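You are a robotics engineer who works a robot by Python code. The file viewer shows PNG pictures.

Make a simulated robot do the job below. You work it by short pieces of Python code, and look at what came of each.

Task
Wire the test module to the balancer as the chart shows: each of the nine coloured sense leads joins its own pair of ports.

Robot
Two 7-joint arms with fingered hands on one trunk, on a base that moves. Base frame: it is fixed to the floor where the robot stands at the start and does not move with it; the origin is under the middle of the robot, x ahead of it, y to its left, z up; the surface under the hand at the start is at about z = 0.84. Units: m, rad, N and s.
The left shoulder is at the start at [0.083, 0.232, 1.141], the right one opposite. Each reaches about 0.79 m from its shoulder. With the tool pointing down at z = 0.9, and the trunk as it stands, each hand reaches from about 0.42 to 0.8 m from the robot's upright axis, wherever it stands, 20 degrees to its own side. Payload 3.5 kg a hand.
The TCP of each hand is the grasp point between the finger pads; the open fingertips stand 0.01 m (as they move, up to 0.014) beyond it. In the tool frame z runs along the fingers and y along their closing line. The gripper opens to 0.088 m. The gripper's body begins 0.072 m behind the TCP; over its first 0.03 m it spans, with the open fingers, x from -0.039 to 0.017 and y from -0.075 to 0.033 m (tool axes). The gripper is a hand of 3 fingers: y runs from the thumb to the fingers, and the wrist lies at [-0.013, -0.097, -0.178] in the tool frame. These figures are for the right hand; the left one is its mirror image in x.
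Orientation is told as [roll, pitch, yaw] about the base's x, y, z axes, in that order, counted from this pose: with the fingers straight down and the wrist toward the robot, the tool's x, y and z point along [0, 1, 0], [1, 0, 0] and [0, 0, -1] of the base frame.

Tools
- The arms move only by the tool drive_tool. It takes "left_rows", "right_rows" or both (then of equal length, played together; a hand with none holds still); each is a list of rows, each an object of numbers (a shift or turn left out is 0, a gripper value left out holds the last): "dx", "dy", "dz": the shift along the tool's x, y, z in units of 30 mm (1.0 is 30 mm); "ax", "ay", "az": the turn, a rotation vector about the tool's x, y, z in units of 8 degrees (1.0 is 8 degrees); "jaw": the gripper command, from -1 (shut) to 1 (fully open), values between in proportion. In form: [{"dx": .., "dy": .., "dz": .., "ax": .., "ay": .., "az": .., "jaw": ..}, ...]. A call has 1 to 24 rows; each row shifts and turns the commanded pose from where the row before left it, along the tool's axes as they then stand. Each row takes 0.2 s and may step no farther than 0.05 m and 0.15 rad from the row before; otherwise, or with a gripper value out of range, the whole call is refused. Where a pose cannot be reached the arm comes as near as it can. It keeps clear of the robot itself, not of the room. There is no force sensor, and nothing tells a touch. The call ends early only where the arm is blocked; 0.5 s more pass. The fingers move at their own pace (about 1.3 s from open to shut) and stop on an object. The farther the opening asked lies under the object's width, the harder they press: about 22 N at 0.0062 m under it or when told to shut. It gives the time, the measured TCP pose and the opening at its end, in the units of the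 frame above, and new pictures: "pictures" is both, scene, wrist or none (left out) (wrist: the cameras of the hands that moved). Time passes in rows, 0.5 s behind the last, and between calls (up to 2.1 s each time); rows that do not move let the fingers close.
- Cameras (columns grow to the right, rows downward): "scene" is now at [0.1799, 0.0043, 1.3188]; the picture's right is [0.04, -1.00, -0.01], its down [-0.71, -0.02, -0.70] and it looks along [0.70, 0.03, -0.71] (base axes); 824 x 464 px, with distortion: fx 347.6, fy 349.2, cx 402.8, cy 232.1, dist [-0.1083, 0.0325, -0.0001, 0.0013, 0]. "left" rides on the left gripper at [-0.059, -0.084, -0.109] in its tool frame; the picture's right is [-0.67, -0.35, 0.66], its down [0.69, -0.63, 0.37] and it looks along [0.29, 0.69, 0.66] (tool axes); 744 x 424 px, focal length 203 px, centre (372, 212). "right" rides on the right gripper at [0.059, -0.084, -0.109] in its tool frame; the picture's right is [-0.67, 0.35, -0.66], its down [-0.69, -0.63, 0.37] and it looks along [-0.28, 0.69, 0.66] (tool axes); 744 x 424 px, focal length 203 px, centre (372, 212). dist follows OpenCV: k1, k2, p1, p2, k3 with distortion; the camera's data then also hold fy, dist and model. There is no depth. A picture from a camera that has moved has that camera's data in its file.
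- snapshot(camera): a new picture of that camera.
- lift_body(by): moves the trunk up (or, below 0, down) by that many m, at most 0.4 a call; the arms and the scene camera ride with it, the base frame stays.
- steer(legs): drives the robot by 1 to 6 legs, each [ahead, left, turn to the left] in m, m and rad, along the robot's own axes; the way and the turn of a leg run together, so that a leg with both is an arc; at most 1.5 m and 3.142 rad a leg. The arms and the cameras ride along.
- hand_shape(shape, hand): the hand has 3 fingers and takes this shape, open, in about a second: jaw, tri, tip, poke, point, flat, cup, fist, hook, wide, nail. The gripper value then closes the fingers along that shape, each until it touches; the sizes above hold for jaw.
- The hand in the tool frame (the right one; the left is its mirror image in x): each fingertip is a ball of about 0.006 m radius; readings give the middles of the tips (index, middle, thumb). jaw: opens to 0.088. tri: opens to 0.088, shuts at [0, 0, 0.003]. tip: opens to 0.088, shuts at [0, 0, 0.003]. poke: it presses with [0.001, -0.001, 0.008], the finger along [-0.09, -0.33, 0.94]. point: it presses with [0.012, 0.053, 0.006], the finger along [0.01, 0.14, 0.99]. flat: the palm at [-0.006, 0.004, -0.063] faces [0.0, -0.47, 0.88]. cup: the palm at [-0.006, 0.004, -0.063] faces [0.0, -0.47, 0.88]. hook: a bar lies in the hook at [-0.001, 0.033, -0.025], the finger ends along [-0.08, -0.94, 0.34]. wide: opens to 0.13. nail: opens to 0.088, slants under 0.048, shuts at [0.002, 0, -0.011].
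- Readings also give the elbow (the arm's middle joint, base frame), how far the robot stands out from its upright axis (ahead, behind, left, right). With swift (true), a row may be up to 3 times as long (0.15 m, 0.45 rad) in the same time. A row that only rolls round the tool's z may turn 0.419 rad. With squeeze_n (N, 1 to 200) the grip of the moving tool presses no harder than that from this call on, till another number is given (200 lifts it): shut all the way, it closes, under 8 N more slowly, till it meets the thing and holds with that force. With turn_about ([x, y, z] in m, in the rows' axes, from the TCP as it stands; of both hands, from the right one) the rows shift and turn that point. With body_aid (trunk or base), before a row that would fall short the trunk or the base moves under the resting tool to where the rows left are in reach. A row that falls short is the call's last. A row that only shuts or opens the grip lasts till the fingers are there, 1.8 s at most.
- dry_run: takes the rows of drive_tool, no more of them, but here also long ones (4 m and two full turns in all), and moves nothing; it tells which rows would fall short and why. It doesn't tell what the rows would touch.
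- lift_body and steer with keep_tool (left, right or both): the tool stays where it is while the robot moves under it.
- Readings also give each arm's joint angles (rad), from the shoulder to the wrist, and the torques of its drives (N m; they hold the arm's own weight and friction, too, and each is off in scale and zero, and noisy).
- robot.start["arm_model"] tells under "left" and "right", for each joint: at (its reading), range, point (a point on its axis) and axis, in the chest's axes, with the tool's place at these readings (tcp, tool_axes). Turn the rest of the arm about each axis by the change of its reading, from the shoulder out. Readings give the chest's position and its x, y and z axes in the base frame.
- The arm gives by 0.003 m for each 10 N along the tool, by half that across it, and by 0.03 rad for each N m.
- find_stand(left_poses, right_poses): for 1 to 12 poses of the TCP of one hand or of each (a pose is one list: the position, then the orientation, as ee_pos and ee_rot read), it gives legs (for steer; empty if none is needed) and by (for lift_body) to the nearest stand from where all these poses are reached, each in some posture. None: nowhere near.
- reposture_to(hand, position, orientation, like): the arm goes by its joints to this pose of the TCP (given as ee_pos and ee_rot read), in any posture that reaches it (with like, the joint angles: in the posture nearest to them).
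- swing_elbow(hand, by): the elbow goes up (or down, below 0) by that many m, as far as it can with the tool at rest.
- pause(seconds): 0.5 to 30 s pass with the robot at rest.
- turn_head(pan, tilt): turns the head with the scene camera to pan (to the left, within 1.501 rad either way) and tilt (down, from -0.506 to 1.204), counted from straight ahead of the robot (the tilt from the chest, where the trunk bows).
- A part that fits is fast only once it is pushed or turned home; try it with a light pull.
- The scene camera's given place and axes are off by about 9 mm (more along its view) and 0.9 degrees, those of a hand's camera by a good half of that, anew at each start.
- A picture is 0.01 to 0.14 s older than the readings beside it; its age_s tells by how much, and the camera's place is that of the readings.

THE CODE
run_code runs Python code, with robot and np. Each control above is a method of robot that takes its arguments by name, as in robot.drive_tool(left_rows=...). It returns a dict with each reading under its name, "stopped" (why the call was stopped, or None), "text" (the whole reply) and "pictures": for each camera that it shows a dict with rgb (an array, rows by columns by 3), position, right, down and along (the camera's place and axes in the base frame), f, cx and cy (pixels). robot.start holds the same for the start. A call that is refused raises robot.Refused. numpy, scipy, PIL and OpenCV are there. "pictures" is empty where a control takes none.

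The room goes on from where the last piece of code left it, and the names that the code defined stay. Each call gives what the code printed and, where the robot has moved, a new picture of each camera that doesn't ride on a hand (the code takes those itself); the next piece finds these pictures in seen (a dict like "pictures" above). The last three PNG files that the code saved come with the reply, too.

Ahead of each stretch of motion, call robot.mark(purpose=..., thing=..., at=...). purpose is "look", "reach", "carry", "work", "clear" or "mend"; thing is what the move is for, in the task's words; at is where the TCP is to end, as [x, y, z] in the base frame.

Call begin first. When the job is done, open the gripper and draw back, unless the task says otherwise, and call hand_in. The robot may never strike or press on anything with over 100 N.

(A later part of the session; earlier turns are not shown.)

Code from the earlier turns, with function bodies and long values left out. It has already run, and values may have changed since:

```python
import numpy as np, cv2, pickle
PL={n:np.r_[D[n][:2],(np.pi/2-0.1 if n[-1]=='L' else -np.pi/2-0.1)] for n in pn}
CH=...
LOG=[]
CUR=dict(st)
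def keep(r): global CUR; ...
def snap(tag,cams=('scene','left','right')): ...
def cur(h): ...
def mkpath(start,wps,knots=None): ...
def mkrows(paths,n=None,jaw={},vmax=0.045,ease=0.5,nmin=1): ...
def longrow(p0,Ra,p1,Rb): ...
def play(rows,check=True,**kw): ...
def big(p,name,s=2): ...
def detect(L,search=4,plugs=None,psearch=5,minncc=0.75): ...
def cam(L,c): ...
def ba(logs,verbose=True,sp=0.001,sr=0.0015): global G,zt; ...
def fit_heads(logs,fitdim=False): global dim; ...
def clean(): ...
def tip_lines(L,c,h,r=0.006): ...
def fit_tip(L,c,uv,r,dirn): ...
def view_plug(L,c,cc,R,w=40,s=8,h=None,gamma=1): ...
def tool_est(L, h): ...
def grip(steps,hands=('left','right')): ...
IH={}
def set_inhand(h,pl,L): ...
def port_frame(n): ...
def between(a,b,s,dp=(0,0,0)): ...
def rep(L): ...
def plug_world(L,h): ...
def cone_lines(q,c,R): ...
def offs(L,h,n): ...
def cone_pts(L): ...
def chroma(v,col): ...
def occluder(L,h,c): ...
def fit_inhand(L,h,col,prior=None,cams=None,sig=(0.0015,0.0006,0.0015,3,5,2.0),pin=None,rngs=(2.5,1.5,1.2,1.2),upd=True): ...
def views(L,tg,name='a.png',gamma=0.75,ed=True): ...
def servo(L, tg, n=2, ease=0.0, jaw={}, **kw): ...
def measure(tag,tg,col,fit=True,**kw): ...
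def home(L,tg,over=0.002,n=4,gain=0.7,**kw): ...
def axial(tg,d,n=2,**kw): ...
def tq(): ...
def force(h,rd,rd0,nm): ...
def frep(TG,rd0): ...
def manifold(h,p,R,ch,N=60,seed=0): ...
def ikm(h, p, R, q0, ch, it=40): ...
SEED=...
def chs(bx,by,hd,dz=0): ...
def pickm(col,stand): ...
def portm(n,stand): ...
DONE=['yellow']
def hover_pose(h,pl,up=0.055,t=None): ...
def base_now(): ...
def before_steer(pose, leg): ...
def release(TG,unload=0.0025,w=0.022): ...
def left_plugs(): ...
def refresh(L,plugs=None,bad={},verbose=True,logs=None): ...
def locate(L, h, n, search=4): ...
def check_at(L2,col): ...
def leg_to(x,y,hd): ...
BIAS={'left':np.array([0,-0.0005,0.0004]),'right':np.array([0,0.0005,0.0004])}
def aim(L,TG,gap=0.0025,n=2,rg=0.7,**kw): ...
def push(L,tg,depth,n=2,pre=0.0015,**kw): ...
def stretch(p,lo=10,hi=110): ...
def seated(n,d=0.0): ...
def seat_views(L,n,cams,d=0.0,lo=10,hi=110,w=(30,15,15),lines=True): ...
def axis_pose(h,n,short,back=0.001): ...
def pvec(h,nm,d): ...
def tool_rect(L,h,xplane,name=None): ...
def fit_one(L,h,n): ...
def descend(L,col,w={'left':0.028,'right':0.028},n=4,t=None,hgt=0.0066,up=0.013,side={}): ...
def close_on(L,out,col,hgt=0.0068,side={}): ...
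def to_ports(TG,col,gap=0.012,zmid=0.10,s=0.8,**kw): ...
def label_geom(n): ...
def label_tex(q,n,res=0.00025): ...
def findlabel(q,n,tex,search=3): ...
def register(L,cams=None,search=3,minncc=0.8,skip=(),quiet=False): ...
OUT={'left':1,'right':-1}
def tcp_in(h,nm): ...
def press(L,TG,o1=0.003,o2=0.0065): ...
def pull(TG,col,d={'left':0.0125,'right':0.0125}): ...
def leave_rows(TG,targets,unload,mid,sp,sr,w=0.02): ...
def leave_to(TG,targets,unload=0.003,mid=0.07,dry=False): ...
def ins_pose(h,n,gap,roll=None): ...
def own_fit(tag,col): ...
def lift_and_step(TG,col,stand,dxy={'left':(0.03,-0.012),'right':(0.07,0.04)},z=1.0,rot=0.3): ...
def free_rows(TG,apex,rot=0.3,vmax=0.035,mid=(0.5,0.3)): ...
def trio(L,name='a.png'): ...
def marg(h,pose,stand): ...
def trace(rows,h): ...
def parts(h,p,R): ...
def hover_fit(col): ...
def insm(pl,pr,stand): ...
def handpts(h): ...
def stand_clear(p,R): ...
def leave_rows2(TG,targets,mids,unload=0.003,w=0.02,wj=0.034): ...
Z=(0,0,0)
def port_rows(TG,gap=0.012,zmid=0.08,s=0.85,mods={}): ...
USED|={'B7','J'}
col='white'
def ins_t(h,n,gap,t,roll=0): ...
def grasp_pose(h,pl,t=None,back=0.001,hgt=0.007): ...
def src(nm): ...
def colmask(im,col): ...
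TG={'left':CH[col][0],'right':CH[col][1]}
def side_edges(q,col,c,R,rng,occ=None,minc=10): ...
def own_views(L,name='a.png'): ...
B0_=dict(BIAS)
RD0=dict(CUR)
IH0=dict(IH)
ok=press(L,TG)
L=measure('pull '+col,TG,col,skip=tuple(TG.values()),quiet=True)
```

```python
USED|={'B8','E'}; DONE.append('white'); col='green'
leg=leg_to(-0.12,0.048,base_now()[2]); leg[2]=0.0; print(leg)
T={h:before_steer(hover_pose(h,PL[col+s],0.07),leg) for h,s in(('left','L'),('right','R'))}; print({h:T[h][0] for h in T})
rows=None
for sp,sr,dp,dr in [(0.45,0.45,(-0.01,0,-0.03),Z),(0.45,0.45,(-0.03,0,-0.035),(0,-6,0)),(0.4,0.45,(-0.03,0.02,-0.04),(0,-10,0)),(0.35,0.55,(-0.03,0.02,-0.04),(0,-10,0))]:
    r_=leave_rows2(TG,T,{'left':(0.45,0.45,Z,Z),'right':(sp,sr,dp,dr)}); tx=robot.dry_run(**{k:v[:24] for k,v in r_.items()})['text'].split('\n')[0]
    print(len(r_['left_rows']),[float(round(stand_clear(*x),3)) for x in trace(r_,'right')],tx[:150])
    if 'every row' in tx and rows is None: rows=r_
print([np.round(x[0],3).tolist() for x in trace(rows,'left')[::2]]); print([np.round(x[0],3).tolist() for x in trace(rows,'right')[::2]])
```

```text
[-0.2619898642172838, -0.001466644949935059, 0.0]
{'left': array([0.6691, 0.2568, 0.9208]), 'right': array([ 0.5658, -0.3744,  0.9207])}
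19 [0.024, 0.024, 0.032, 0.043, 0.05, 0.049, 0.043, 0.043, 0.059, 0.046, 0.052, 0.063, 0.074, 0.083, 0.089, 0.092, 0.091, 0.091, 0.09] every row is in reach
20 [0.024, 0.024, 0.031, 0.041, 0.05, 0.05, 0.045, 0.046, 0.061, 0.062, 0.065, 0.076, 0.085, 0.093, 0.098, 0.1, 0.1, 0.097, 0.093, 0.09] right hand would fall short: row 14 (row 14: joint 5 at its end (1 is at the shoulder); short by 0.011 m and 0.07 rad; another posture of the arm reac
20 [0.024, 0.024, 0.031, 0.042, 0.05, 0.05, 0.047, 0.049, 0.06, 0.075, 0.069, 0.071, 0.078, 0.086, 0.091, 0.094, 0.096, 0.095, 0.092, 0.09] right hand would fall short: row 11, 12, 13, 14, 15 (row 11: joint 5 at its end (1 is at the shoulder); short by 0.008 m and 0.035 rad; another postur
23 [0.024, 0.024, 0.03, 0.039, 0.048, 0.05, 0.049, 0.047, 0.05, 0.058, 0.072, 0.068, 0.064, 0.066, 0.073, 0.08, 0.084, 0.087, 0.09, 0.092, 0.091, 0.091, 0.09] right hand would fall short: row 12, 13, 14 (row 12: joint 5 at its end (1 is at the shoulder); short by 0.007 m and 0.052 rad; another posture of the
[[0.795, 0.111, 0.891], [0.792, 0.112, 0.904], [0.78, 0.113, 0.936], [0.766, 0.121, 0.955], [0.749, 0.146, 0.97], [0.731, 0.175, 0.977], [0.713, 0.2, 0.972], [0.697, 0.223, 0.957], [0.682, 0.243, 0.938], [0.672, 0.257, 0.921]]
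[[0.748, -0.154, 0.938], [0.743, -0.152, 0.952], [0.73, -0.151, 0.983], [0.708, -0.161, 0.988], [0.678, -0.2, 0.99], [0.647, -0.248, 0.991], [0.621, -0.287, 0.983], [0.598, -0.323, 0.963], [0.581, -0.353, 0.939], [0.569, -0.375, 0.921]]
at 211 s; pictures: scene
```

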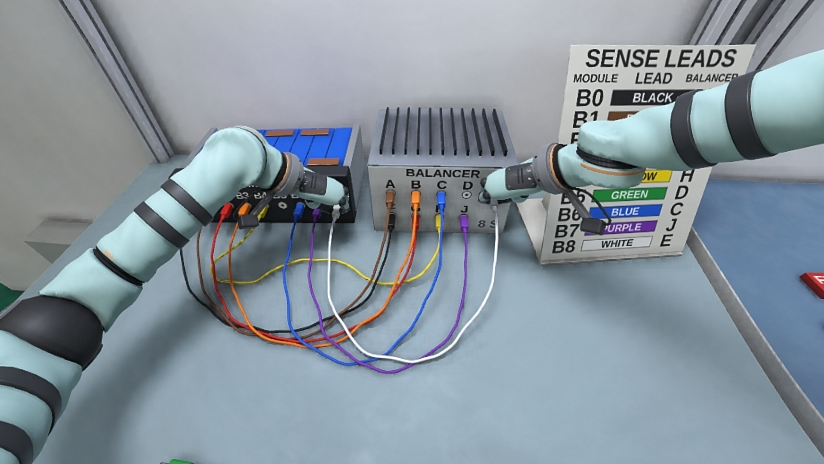

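```python
robot.mark(purpose='clear',thing='let go of the white plugs and draw back',at=[float(v) for v in T['left'][0]])
play(rows); print({h:np.round(1000*(cur(h)[0]-T[h][0]),1) for h in T}); snap('after white')
robot.mark(purpose='reach',thing='green sense lead, both plugs',at=[float(v) for v in grasp_pose('left',PL['greenL'])[0]])
keep(robot.steer(legs=[leg])); print(base_now()); L=hover_fit(col)
```

```text
{'left': array([-0.6, -0.3,  1.3]), 'right': array([-2.3,  0.1, -0.5])}
[-0.1172  0.0489 -0.0981]
 reg scene [-0.1  0.1 -0.5  0.1 -0.4 -0. ] B5:0.0 D:0.0 | B0:0.1 B1:0.1 B2:0.0 B3:0.1 B4:0.2 B5:0.1 B6:0.1 B7:0.2 B8:0.1 A:0.1 B:0.0 C:0.1 D:0.0 E:0.0 F:0.6 H:0.1 J:0.1
 reg left [-0.6  0.6 -1.4 -0.  -0.6 -0.6] B5:0.0 | B1:0.1 B2:0.2 B3:0.2 B4:0.0 B5:0.1 B6:0.2 B7:0.2 B8:0.5
 reg right [0. 0. 0. 0. 0. 0.]  | 
greenL was [0.4084 0.2821] 81.4 now [0.4092 0.2816] 80.9
greenR was [ 0.3044 -0.3543] -100.0 now [ 0.3048 -0.3525] -99.1
at 218 s; pictures: scene, a.png
```

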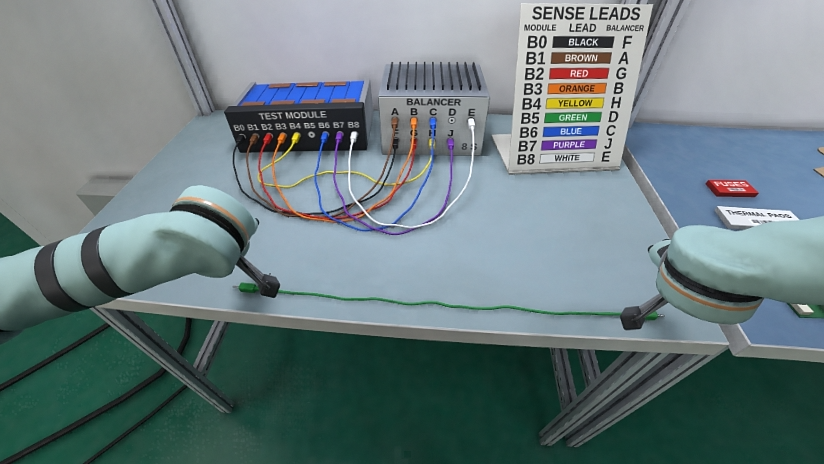

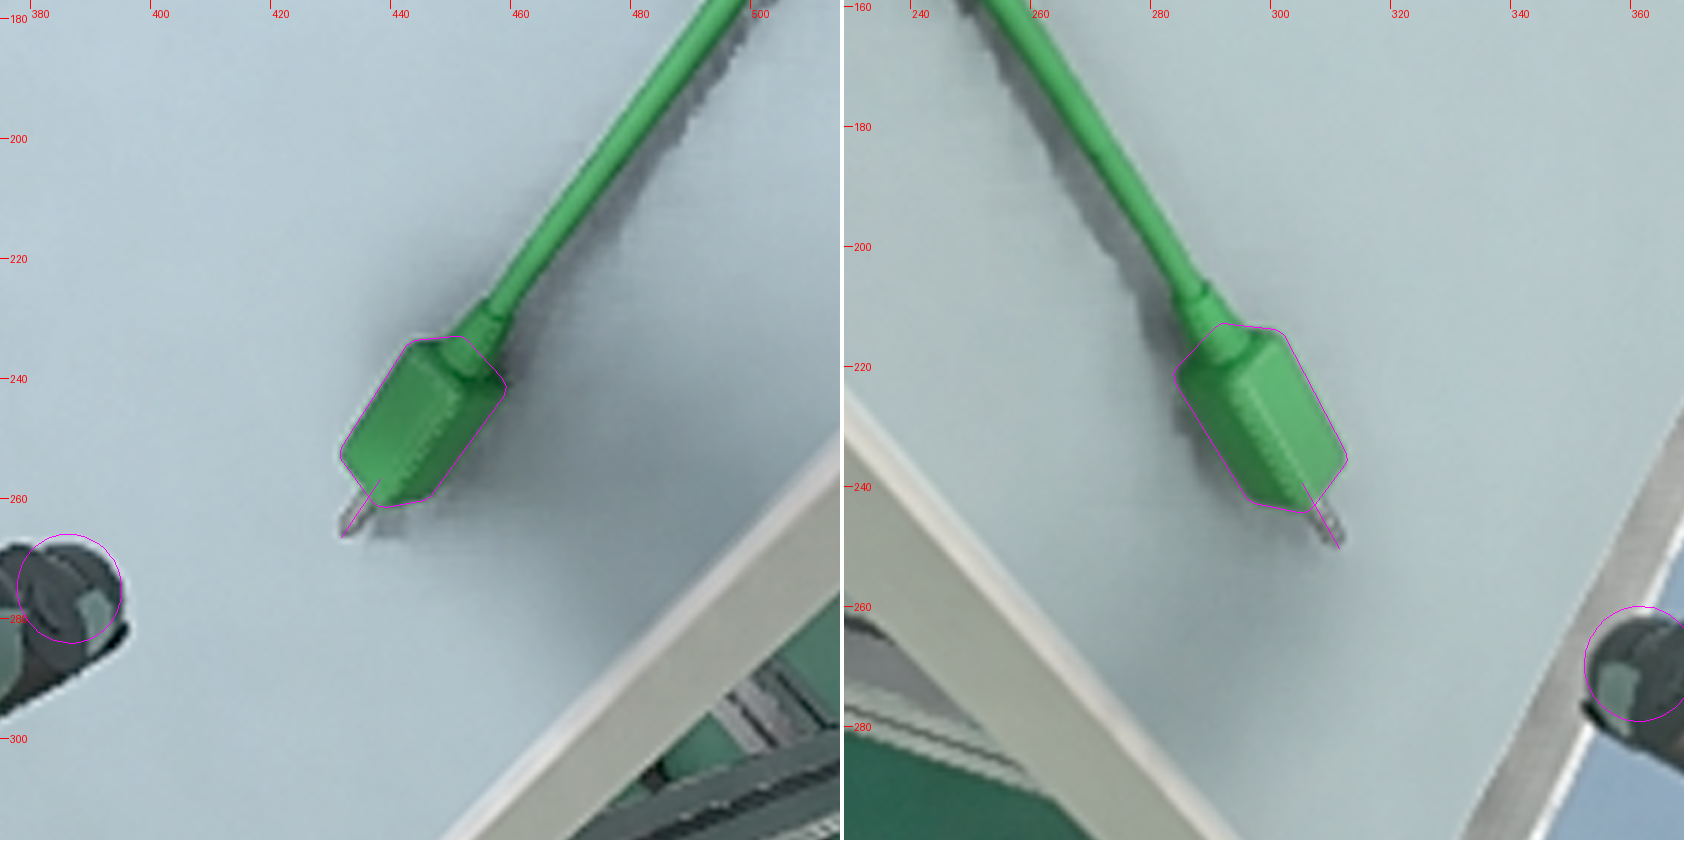

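```python
L,out=descend(L,col,n=5)
```

```text
left pinch in plug frame mm [-1.3  0.2 20.4] shift (array([1.8, 2.2]), np.float32(0.99), np.float64(0.16)) reg [-0.5 -0.2 -0.3  0.5 -0.  -0.6] ['B5']
right pinch in plug frame mm [-2.   1.4 20.6] shift (array([0. , 0.5]), np.float32(0.95), np.float64(0.12)) reg [0. 0. 0. 0. 0. 0.] []
at 221 s; pictures: scene, a.png
```

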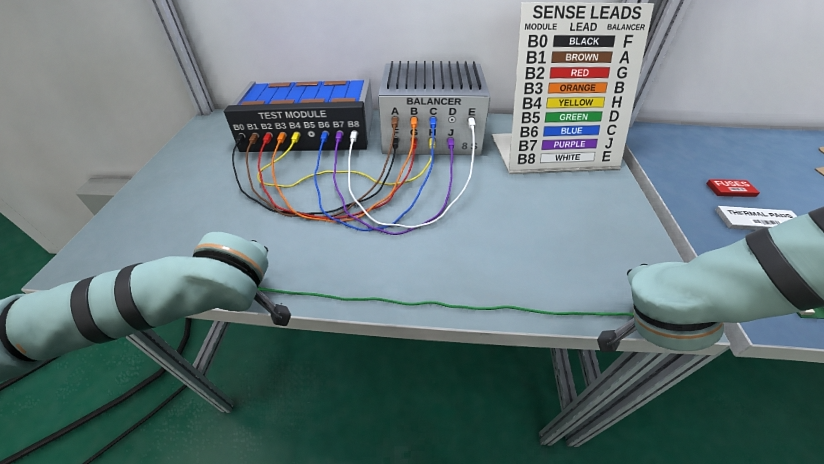

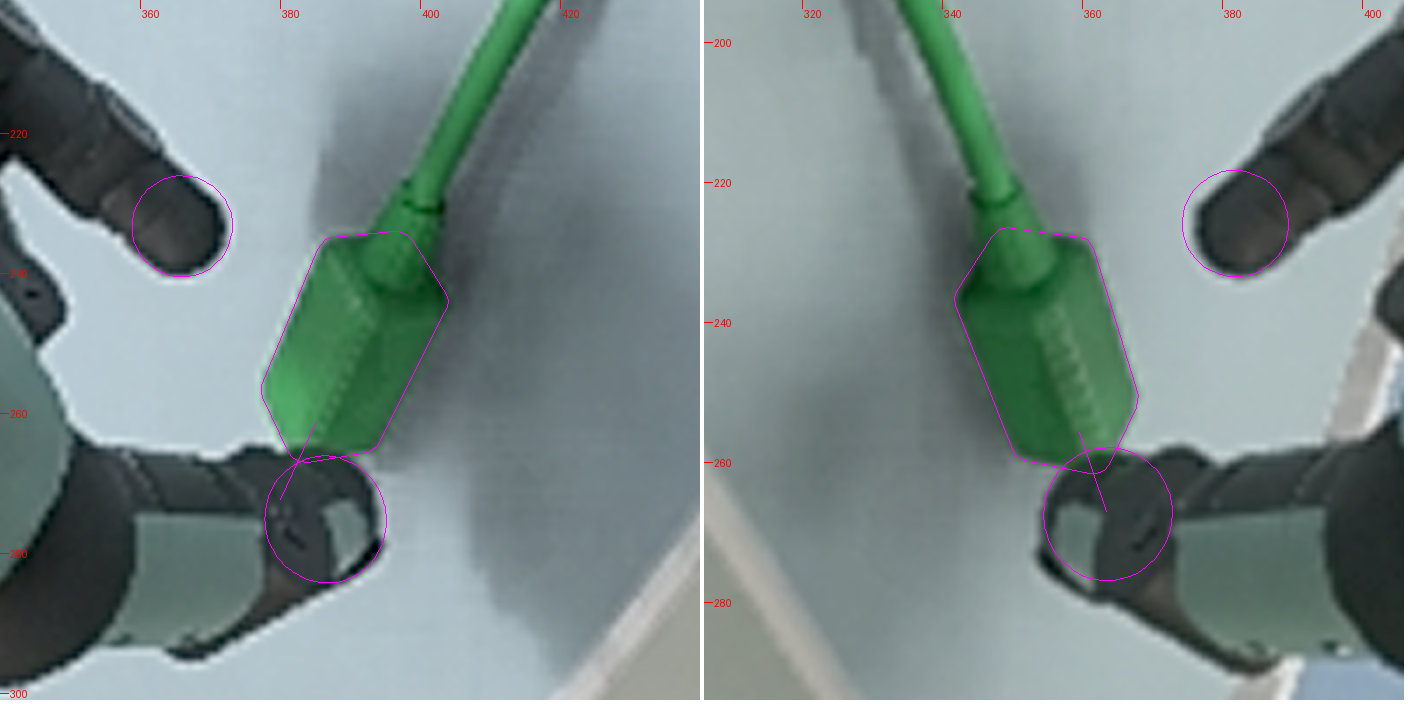

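```python
L=close_on(L,out,col)
TG={'left':CH[col][0],'right':CH[col][1]}; print(TG)
A={h:cur(h) for h in TG}; B={h:ins_pose(h,TG[h],0.012) for h in TG}
P={}
for h,e in(('left',(0.425,0.305,1.005)),('right',(0.36,-0.30,1.005))):
    P[h]=mkpath(A[h],[(A[h][0]+[0.003,-0.003*OUT[h],0.04],A[h][1]),(np.array(e),between(A[h],B[h],0.25)[1])],[0,0.33,1])
rows=mkrows(P,ease=0.6,vmax=0.04); print(len(rows['left_rows']),[float(round(np.linalg.norm(P['left'](s)[0]-P['right'](s)[0]),3)) for s in np.linspace(0,1,6)],robot.dry_run(**rows)['text'].split('\n')[0][:200])
```

```text
gaps 0.0273 0.0288 [[0.0, 0.0204, 0.0029], [-0.0004, -0.0212, 0.0028]] [[0.0004, 0.019, 0.0025], [0.0, -0.0208, 0.0017]]
{'left': 'B5', 'right': 'D'}
6 [0.636, 0.632, 0.629, 0.624, 0.616, 0.608] every row is in reach
at 222 s; pictures: scene, a.png
```

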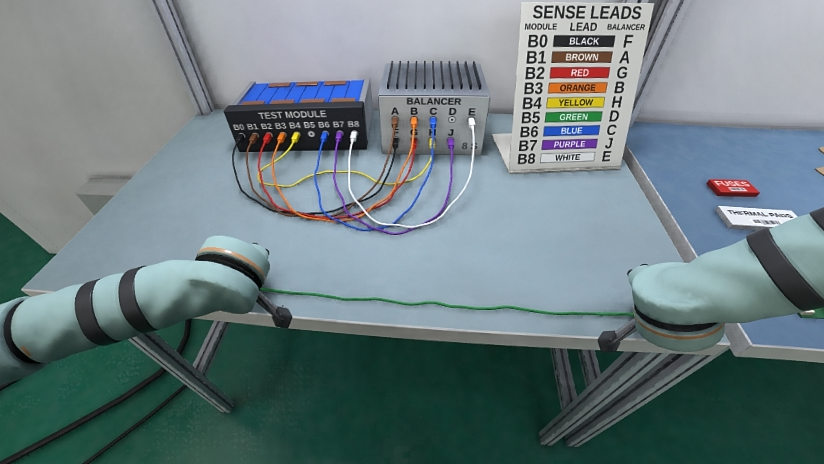

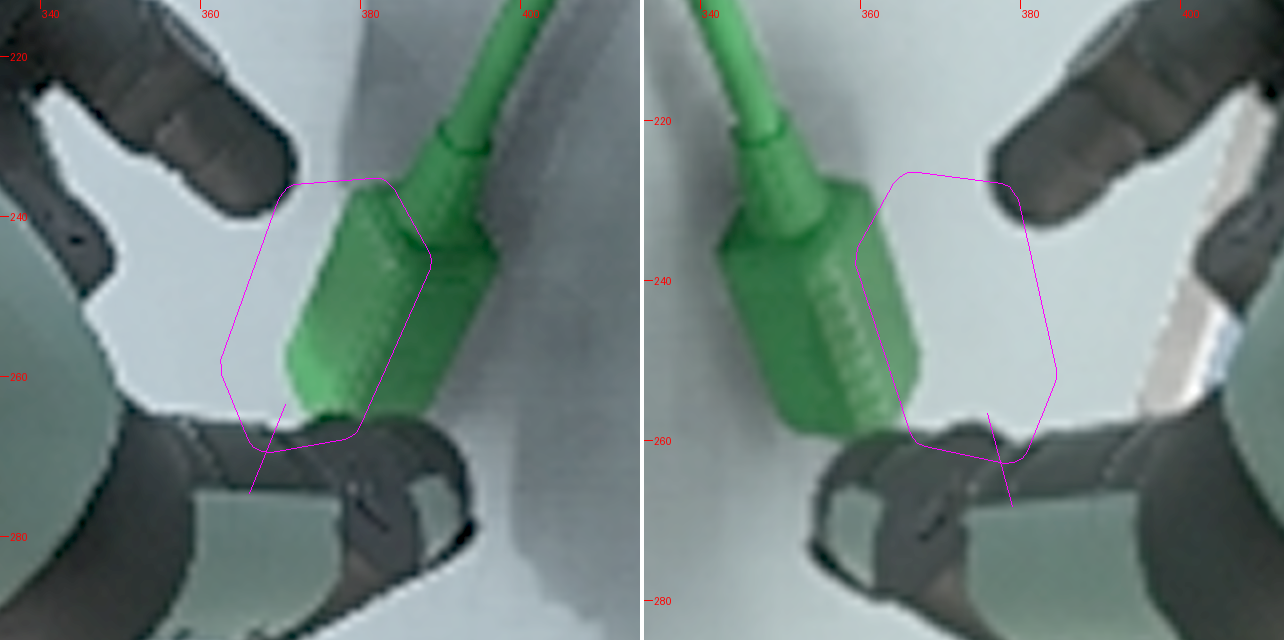

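```python
print(CUR.get('text','')[:2500]); print(CUR['right_joint angles'],CUR['left_joint angles'])
print(LOG[-2]['tag'],LOG[-2]['rd']['right_ee_pos'],LOG[-2]['rd']['left_ee_pos'],CUR['right_ee_pos'],CUR['left_ee_pos'],LOG[-2]['rd']['right_joint angles'])
```

```text
time: 221.8
left_ee_pos: [0.4087, 0.2782, 0.8571]
left_ee_rot: [0.526, -0.002, -0.156]
left_finger_gap: 0.0273
left_shape: tip
left_fingertips: [[0.0, 0.0204, 0.0029], [0.0093, -0.0032, -0.0389], [-0.0004, -0.0212, 0.0028]]
left_joint angles: [0.946, 1.098, -0.949, 2.128, 1.107, -2.03, 1.576]
left_joint torques: [10.07, 4.84, 6.3, 2.21, -0.3, -0.16, 0.02]
left_elbow: [0.1842, 0.4806, 1.0304]
right_ee_pos: [0.3065, -0.3496, 0.8661]
right_ee_rot: [-0.594, 0.0, -0.167]
right_finger_gap: 0.0288
right_shape: tip
right_fingertips: [[0.0004, 0.019, 0.0025], [-0.0072, -0.0037, -0.0397], [0.0, -0.0208, 0.0017]]
right_joint angles: [2.169, 1.107, -2.569, 2.234, -2.875, 1.403, -1.792]
right_joint torques: [7.73, 1.42, 1.81, -0.88, -0.35, 0.1, -0.01]
right_elbow: [0.1418, -0.382, 1.2654]
right hand out of reach, approached as far as the arm can: row 1 (row 1: joint 3, 5 at its end (1 is at the shoulder); short by 0.008 m and 0.0 rad)
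left joints allow a turn about the tool's z of: [5.411, -0.524]
right joints allow a turn about the tool's z of: [5.585, -0.873]
trunk travel left (down, up): [-0.199, 0.256]
robot x, y, heading: [-0.1171, 0.0489, -0.099]
stands out: [0.543, 0.257, 0.53, 0.471]
chest position: [-0.0935, 0.0443, 1.1188]
chest axes: [[0.9796, -0.0964, -0.1762], [0.0979, 0.9952, -0.0001], [0.1754, -0.0172, 0.9844]]
head pan, tilt: [0.038, 0.618]
[2.169, 1.107, -2.569, 2.234, -2.875, 1.403, -1.792] [0.946, 1.098, -0.949, 2.128, 1.107, -2.03, 1.576]
at green [0.3064, -0.3494, 0.8643] [0.4068, 0.2801, 0.8626] [0.3065, -0.3496, 0.8661] [0.4087, 0.2782, 0.8571] [2.166, 1.105, -2.567, 2.231, -2.873, 1.401, -1.792]
at 222 s; pictures: none, as the robot has not moved
```

```python
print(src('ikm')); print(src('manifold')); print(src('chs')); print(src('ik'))
q0=np.array(CUR['right_joint angles']); st=tuple(base_now())
g=grasp_pose('right',PL['greenR'])
for sd in (q0,np.array(SEED['right'][0]),np.array(SEED['left'][0])*[1,1,1,1,-1,-1,-1]):
    q_,m,j=ikm('right',g[0],g[1],sd,chs(*st),25); print(np.round(sd,2),'->',np.round(q_,2),round(m,2),j)
```

```text
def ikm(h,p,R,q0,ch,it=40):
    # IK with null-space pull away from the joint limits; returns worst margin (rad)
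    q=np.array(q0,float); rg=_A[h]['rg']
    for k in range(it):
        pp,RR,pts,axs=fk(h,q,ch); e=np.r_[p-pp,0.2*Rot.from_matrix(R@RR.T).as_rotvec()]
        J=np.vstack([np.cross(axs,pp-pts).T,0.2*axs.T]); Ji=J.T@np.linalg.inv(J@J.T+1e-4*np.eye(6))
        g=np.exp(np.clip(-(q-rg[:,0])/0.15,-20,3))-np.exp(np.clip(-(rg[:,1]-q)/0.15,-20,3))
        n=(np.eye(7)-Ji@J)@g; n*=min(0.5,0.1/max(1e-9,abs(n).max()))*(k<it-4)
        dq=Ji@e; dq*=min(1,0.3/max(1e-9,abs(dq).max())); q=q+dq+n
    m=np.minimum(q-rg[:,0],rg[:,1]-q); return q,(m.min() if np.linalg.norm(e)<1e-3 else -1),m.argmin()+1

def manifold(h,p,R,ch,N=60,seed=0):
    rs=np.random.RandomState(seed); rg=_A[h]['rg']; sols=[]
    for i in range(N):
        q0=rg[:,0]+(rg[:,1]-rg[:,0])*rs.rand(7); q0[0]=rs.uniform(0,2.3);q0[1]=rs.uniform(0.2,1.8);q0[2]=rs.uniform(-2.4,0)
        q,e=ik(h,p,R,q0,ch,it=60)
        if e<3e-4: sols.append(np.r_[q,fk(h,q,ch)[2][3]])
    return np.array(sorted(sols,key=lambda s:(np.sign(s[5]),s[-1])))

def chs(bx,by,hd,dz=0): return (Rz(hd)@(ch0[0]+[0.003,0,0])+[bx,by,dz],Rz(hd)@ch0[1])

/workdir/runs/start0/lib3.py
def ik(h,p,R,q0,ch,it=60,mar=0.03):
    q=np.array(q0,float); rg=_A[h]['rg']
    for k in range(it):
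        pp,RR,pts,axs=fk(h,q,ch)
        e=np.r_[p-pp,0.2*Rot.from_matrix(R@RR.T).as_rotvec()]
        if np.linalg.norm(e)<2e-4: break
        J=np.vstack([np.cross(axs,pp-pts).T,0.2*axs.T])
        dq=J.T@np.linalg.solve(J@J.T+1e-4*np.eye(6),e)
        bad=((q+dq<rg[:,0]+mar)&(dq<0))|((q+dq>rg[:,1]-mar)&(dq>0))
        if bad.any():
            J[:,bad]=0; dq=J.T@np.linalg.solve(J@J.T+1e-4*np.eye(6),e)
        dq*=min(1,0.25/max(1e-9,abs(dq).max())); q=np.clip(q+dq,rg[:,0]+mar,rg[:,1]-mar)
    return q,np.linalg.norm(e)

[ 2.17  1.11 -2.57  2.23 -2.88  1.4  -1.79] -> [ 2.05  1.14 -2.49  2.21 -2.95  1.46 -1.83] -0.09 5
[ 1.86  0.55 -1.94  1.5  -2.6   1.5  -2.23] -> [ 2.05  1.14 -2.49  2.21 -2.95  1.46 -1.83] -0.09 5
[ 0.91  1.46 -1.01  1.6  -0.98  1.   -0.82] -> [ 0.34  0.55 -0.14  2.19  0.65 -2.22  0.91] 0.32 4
at 222 s; pictures: none, as the robot has not moved
```

```python
def mcur(pose,st,dz=0,h='right'):
    q_,m,j=ikm(h,pose[0],pose[1],np.array(CUR[h+'_joint angles']),chs(*st,dz),30); return (round(float(m),2),int(j))
b=base_now()
for t in (24,30,34,38,42): print('tilt',t,mcur(grasp_pose('right',PL['greenR'],np.radians(t)),b))
for d in [(0,-0.03,0),(0,-0.06,0),(0,-0.09,0),(0,0.03,0),(0.03,0,0),(-0.03,0,0),(-0.06,0,0),(0,0,-0.1),(0,0,0.1),(-0.03,-0.04,0),(0,-0.04,-0.1)]:
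    print(d,mcur(g,b+d),mcur(grasp_pose('left',PL['greenL']),b+d,h='left'))
for dz in (-0.06,-0.03,0.03,0.06): print('dz',dz,mcur(g,b,dz))
p,R=cur('right'); rows_={'right_rows':[longrow(p,R,g[0],g[1])]}; print(robot.dry_run(**rows_)['text'])
```

```text
tilt 24 (-0.09, 5)
tilt 30 (-0.09, 5)
tilt 34 (-0.09, 5)
tilt 38 (-0.07, 5)
tilt 42 (-0.06, 5)
(0, -0.03, 0) (-0.03, 5) (0.38, 4)
(0, -0.06, 0) (0.03, 5) (0.38, 4)
(0, -0.09, 0) (0.1, 5) (0.39, 4)
(0, 0.03, 0) (-0.13, 5) (0.43, 4)
(0.03, 0, 0) (-0.16, 5) (0.29, 4)
(-0.03, 0, 0) (-0.01, 5) (0.52, 4)
(-0.06, 0, 0) (0.06, 5) (0.64, 4)
(0, 0, -0.1) (-0.01, 5) (0.31, 4)
(0, 0, 0.1) (-0.17, 5) (0.5, 4)
(-0.03, -0.04, 0) (0.05, 5) (0.5, 4)
(0, -0.04, -0.1) (0.06, 5) (0.3, 4)
dz -0.06 (0.0, 5)
dz -0.03 (-0.04, 5)
dz 0.03 (-0.12, 5)
dz 0.06 (-0.14, 5)
every row is in reach
right fingertips at the last pose, as now bent (base frame): [[0.323, -0.354, 0.849], [0.303, -0.332, 0.888], [0.283, -0.347, 0.85]]
at 222 s; pictures: scene
```

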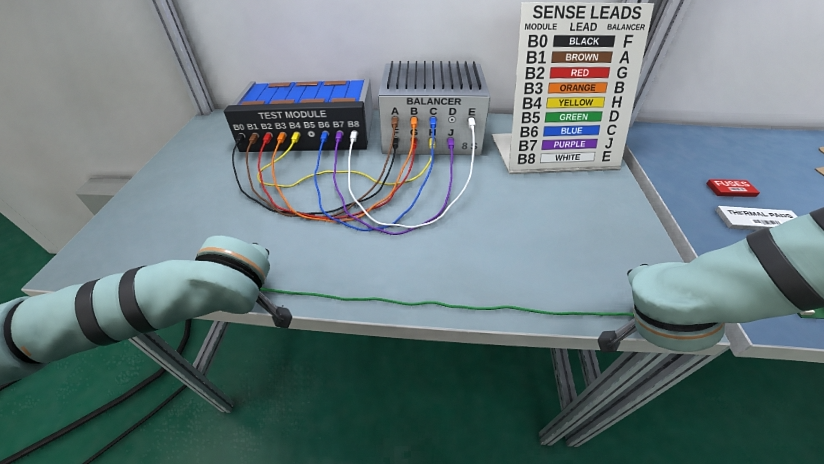

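```python
for d in [(-0.02,-0.05,0),(-0.02,-0.06,0),(0,-0.08,0),(-0.04,-0.04,0)]:
    s_=b+d; print(d,mcur(g,s_),[mcur(P['right'](x),s_) for x in(0.2,0.4,0.6,0.8,1)],[mcur(P['left'](x),s_,h='left') for x in(0.2,0.6,1)])
for st_ in [(0.137,0.02,-0.099),(0.137,-0.01,-0.099)]:
    print(st_,[mcur(ins_pose(h,TG[h],gp),st_,h=h) for h in TG for gp in(0.012,-0.02)])
```

```text
(-0.02, -0.05, 0) (0.05, 5) [(0.1, 5), (0.12, 5), (0.13, 5), (0.19, 5), (0.29, 5)] [(0.43, 4), (0.38, 4), (0.41, 4)]
(-0.02, -0.06, 0) (0.07, 5) [(0.12, 5), (0.14, 5), (0.15, 5), (0.2, 5), (0.3, 5)] [(0.43, 4), (0.38, 4), (0.42, 4)]
(0, -0.08, 0) (0.07, 5) [(0.13, 5), (0.15, 5), (0.15, 5), (0.2, 4), (0.26, 4)] [(0.35, 4), (0.31, 4), (0.37, 4)]
(-0.04, -0.04, 0) (0.07, 5) [(0.12, 5), (0.14, 5), (0.16, 5), (0.22, 5), (0.32, 5)] [(0.51, 4), (0.46, 4), (0.49, 4)]
(0.137, 0.02, -0.099) [(0.63, 5), (0.6, 5), (0.29, 3), (0.23, 3)]
(0.137, -0.01, -0.099) [(0.56, 5), (0.55, 5), (0.33, 3), (0.24, 3)]
at 222 s; pictures: none, as the robot has not moved
```

```python
robot.mark(purpose='mend',thing='shift the base so that the right arm reaches the green plug',at=[float(v) for v in cur('right')[0]])
leg=leg_to(b[0]-0.02,b[1]-0.06,b[2]); leg[2]=0.0
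r=keep(robot.steer(legs=[leg],keep_tool='both')); print(r['stopped'],base_now(),CUR['right_joint angles'],CUR['right_ee_pos'],CUR['left_ee_pos'])
snap('at green 2'); L,out=check_at(LOG[-1],col)
```

```text
None [-0.1379 -0.0146 -0.098 ] [2.145, 0.92, -2.436, 2.18, -2.738, 1.48, -1.777] [0.305, -0.3479, 0.8663] [0.4086, 0.2818, 0.8575]
left pinch in plug frame mm [ 0.4  0.2 13.4] shift (array([0.9, 1.3]), np.float32(0.98), np.float64(0.17)) reg [ 1.  -0.2 -0.4  0.2  0.6  0.4] ['B5']
right pinch in plug frame mm [-3.7 -0.5 21.4] shift (array([1.6, 1. ]), np.float32(0.96), np.float64(0.1)) reg [0. 0. 0. 0. 0. 0.] []
at 224 s; pictures: scene, a.png
```

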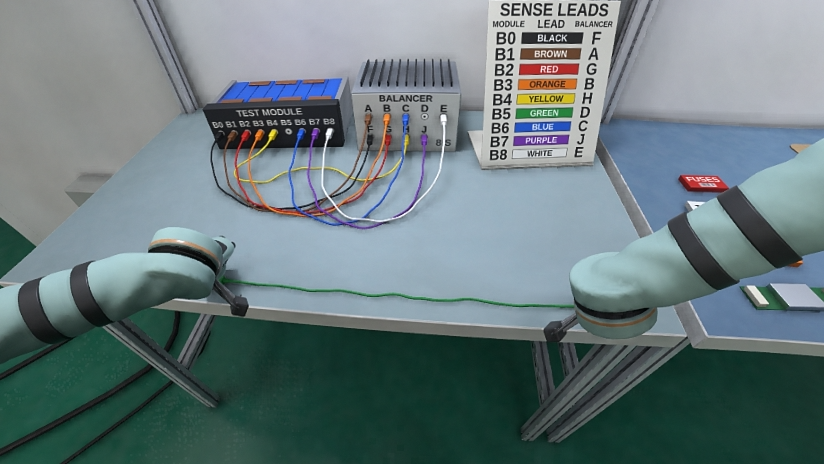

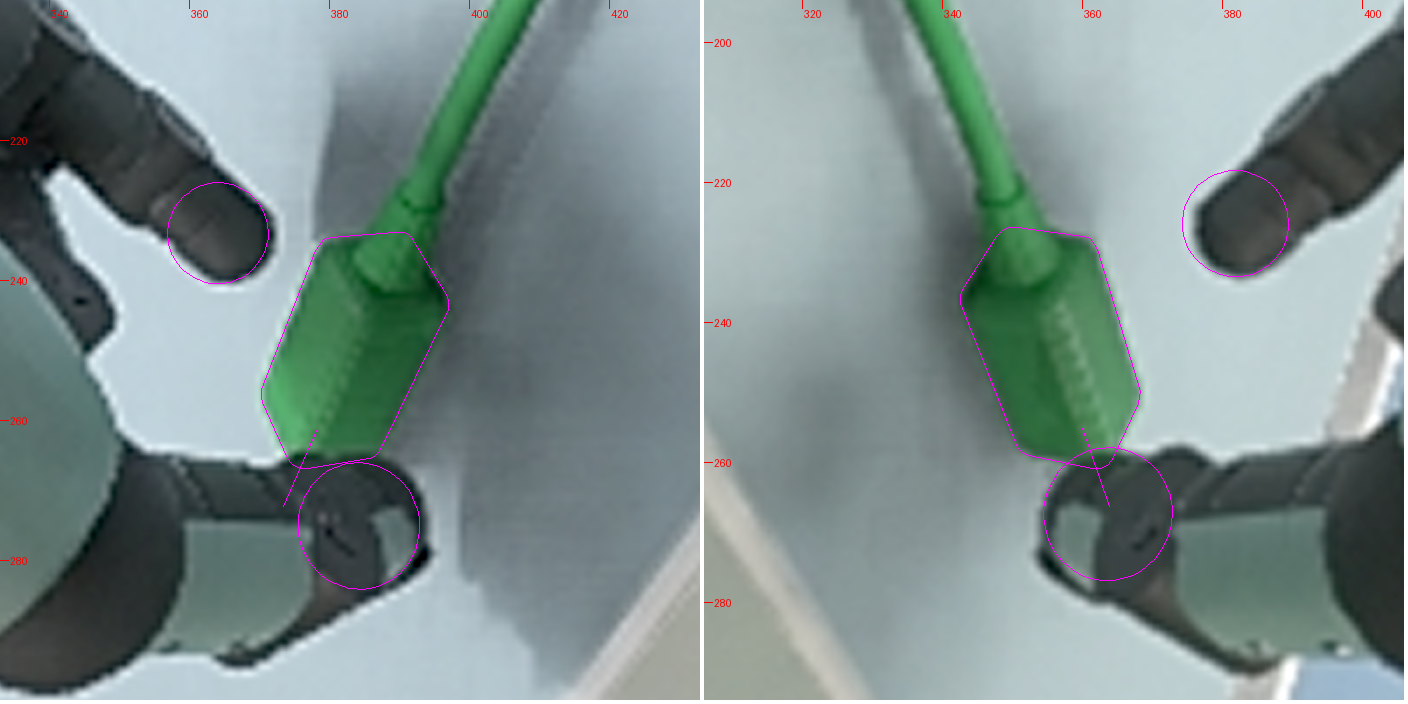

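```python
robot.mark(purpose='reach',thing='green sense lead, both plugs',at=[float(v) for v in grasp_pose('left',PL['greenL'])[0]])
L=close_on(L,out,col); print([l for l in CUR['text'].split('\n') if 'reach' in l])
A={h:cur(h) for h in TG}; B={h:ins_pose(h,TG[h],0.012) for h in TG}
P={}
for h,e in(('left',(0.415,0.28,1.005)),('right',(0.345,-0.325,1.005))):
    P[h]=mkpath(A[h],[(A[h][0]+[0.003,-0.003*OUT[h],0.04],A[h][1]),(np.array(e),between(A[h],B[h],0.25)[1])],[0,0.33,1])
rows=mkrows(P,ease=0.6,vmax=0.04); print(len(rows['left_rows']),[float(round(np.linalg.norm(P['left'](s)[0]-P['right'](s)[0]),3)) for s in np.linspace(0,1,6)],robot.dry_run(**rows)['text'].split('\n')[0][:200],[mcur(P['right'](x),base_now()) for x in(0.2,0.4,0.6,0.8,1)])
```

```text
gaps 0.0087 0.0081 [[-0.001, 0.0097, 0.0036], [0.0, -0.0109, 0.0019]] [[0.0013, 0.01, 0.0033], [0.0, -0.0085, 0.0018]]
[]
6 [0.639, 0.635, 0.632, 0.626, 0.618, 0.609] every row is in reach [(0.1, 5), (0.12, 5), (0.12, 5), (0.16, 5), (0.26, 5)]
at 227 s; pictures: scene, a.png
```

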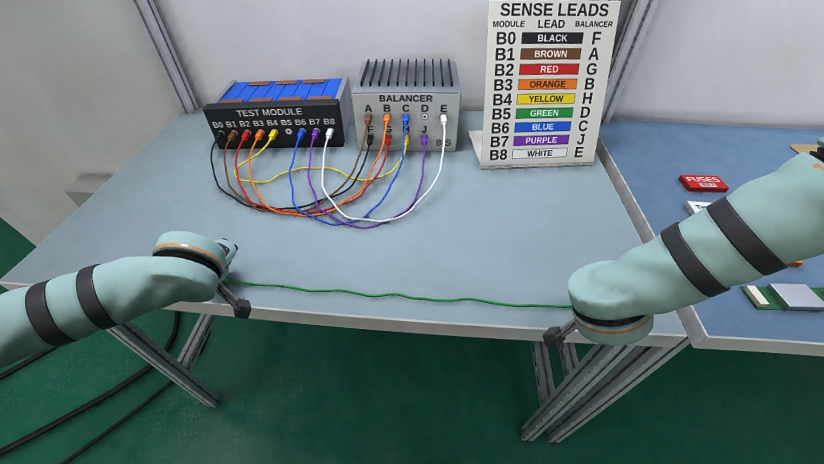

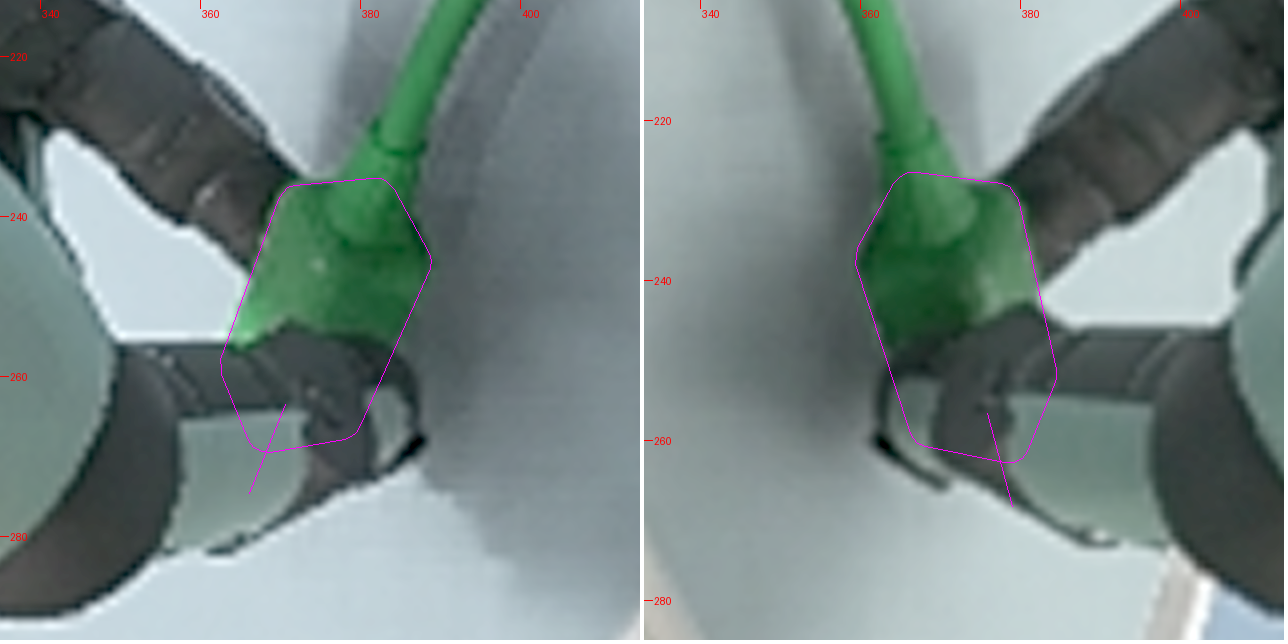

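```python
robot.mark(purpose='carry',thing='green sense lead to B5 and D',at=[float(v) for v in B['left'][0]])
play(rows); print([l for l in CUR['text'].split('\n') if 'reach' in l],cur('left')[0],cur('right')[0])
assert cur('right')[0][2]>0.99 and cur('left')[0][2]>0.99
leg=leg_to(0.135,0.02,base_now()[2]); leg[2]=0.0; keep(robot.steer(legs=[leg])); print(base_now())
L=own_fit('carry '+col,col); own_views(L)
for sp,sr,dp,dr in [(0.85,0.85,Z,Z),(0.9,0.8,(0,0,-0.01),Z)]:
    rows=port_rows(TG,zmid=0.06,mods={'left':(0.9,0.88,Z,Z),'right':(sp,sr,dp,dr)})
    tr=trace(rows,'right'); print(len(rows['left_rows']),[float(round(stand_clear(*x),3)) for x in tr],robot.dry_run(**rows)['text'].split('\n')[0][:200],[mcur(x,base_now()) for x in tr[::2]])
print([np.round(x[0],3).tolist() for x in trace(rows,'right')]); print([np.round(x[0],3).tolist() for x in trace(rows,'left')])
```

```text
[] [0.4149 0.2817 1.0019] [ 0.3444 -0.3268  1.0056]
[ 0.1349  0.018  -0.095 ]
left fit d(mm) [-2.67  1.13  1.38] roll,pitch-down,yaw [-0.2 -1.8 -0.3] tip sd [0.83 0.62] {'left': [76, 22]}
right fit d(mm) [-0.6  -0.1   0.29] roll,pitch-down,yaw [-0.2 -2.1  0.4] tip sd [0.86 0.63] {'right': [53, 13]}
14 [0.083, 0.071, 0.059, 0.052, 0.061, 0.068, 0.063, 0.064, 0.07, 0.077, 0.083, 0.079, 0.075, 0.073] every row is in reach [(0.27, 4), (0.32, 5), (0.39, 5), (0.36, 3), (0.18, 3), (0.22, 3), (0.27, 3)]
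14 [0.082, 0.069, 0.055, 0.051, 0.066, 0.067, 0.066, 0.07, 0.076, 0.081, 0.085, 0.08, 0.076, 0.073] every row is in reach [(0.28, 4), (0.32, 5), (0.38, 5), (0.39, 7), (0.27, 3), (0.26, 3), (0.28, 3)]
[[0.623, -0.275, 1.008], [0.636, -0.254, 1.008], [0.649, -0.231, 1.007], [0.664, -0.207, 1.005], [0.677, -0.184, 1.002], [0.69, -0.163, 0.999], [0.701, -0.145, 0.995], [0.708, -0.132, 0.991], [0.713, -0.124, 0.986], [0.717, -0.117, 0.978], [0.72, -0.113, 0.967], [0.722, -0.109, 0.956], [0.723, -0.108, 0.945], [0.723, -0.107, 0.938]]
[[0.691, 0.31, 1.004], [0.701, 0.298, 1.002], [0.713, 0.286, 0.998], [0.726, 0.272, 0.993], [0.738, 0.259, 0.986], [0.749, 0.248, 0.977], [0.758, 0.238, 0.968], [0.765, 0.231, 0.958], [0.769, 0.226, 0.947], [0.773, 0.222, 0.936], [0.775, 0.22, 0.923], [0.777, 0.218, 0.91], [0.778, 0.217, 0.899], [0.778, 0.217, 0.891]]
at 232 s; pictures: scene, a.png
```

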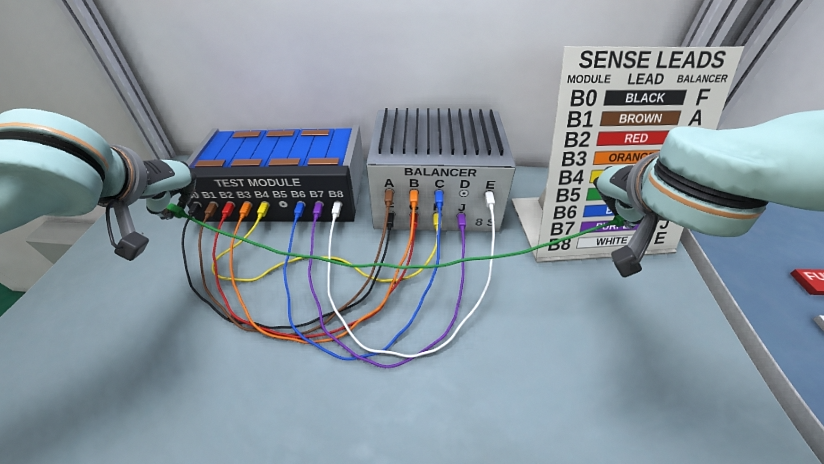

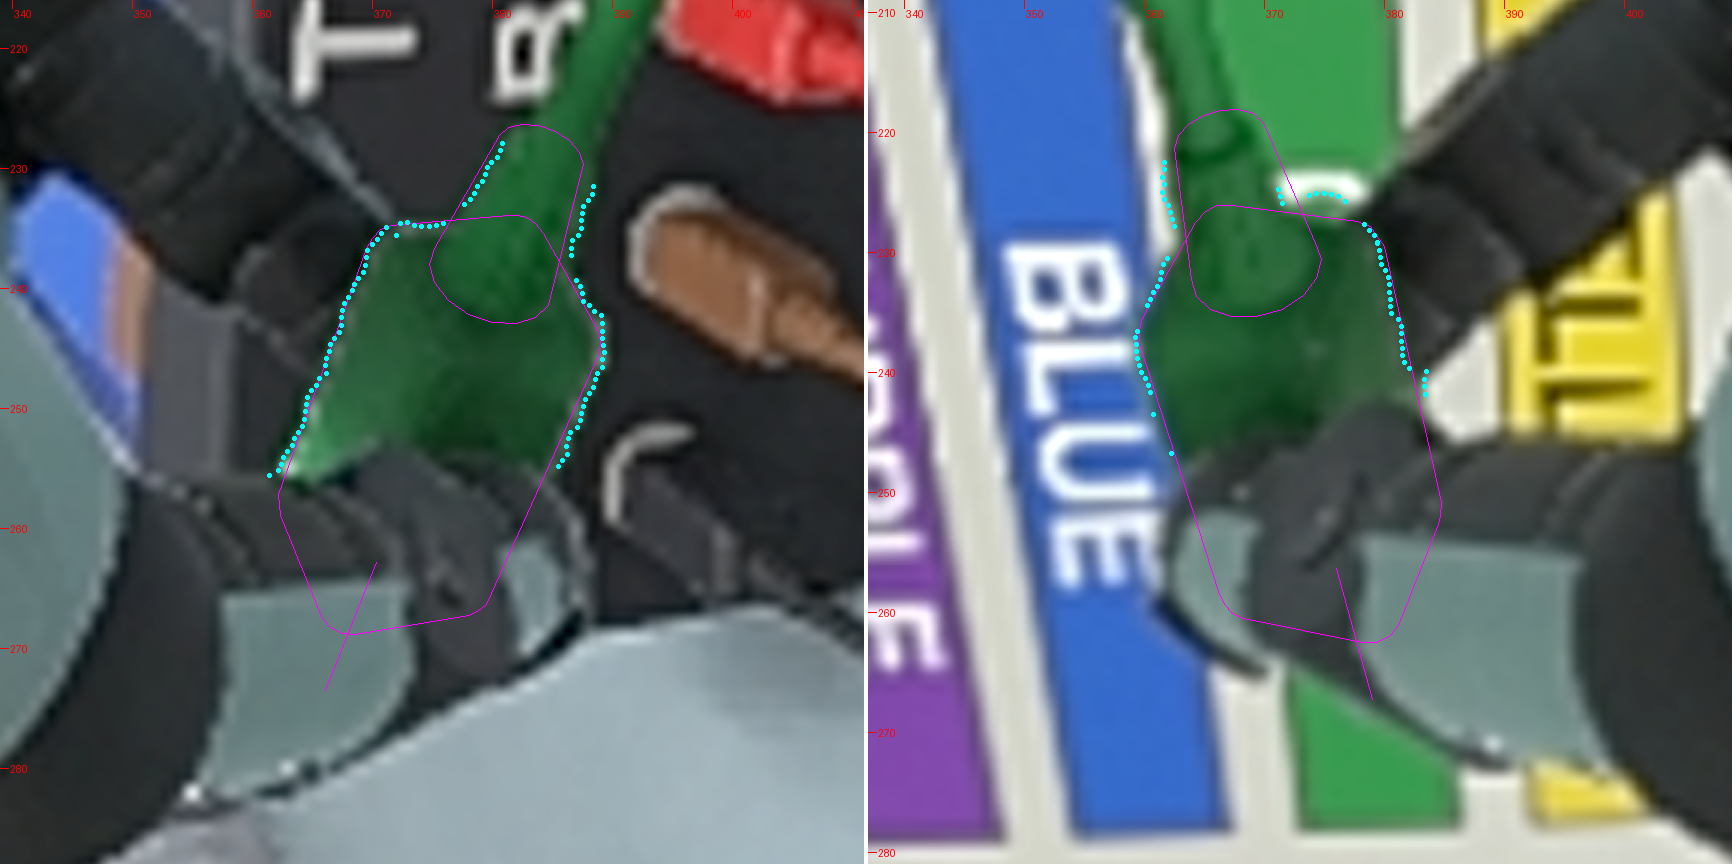

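```python
play(rows); print([l for l in CUR['text'].split('\n') if 'reach' in l]); L=measure('pre '+col,TG,col,search=4); trio(L,'b.png')
```

```text
[]
 reg scene [ 0.  -0.1  0.1 -0.1  0.1 -0.7]  | B6:0.1 B7:0.2 B8:0.0 A:0.1 B:0.0 C:0.1
 reg left [-0.6  1.1 -0.4 -0.3  0.2  0.5]  | B4:0.1 A:0.0 B:0.0 C:0.1 D:0.1 E:0.1 F:0.1 G:0.1 H:0.0 J:0.2
 reg right [-0.6  0.3 -0.1  0.1 -0.6 -0.4] B5:0.1 D:0.1 | B4:0.2 B5:0.1 B6:0.1 B7:0.2 E:0.0 G:0.2 J:0.1
left fit d(mm) [ 0.75 -0.36 -0.49] roll,pitch-down,yaw [-0.5 -4.   0.7] tip sd [0.76 0.61] {'scene': [16, 6], 'left': [77, 25], 'right': [7, 12]}
left B5 tip (in,left,up) mm [-6.92  0.56 -1.99] yaw,pitch-up deg [0.96 3.75]
right fit d(mm) [-0.67  0.29 -1.13] roll,pitch-down,yaw [ 3.2 -0.1 -3.6] tip sd [0.9  0.63] {'scene': [13, 4], 'left': [4, 11], 'right': [61, 24]}
right D tip (in,left,up) mm [-10.41  -0.23  -2.85] yaw,pitch-up deg [-3.69 -0.21]
at 236 s; pictures: scene, a.png, b.png
```

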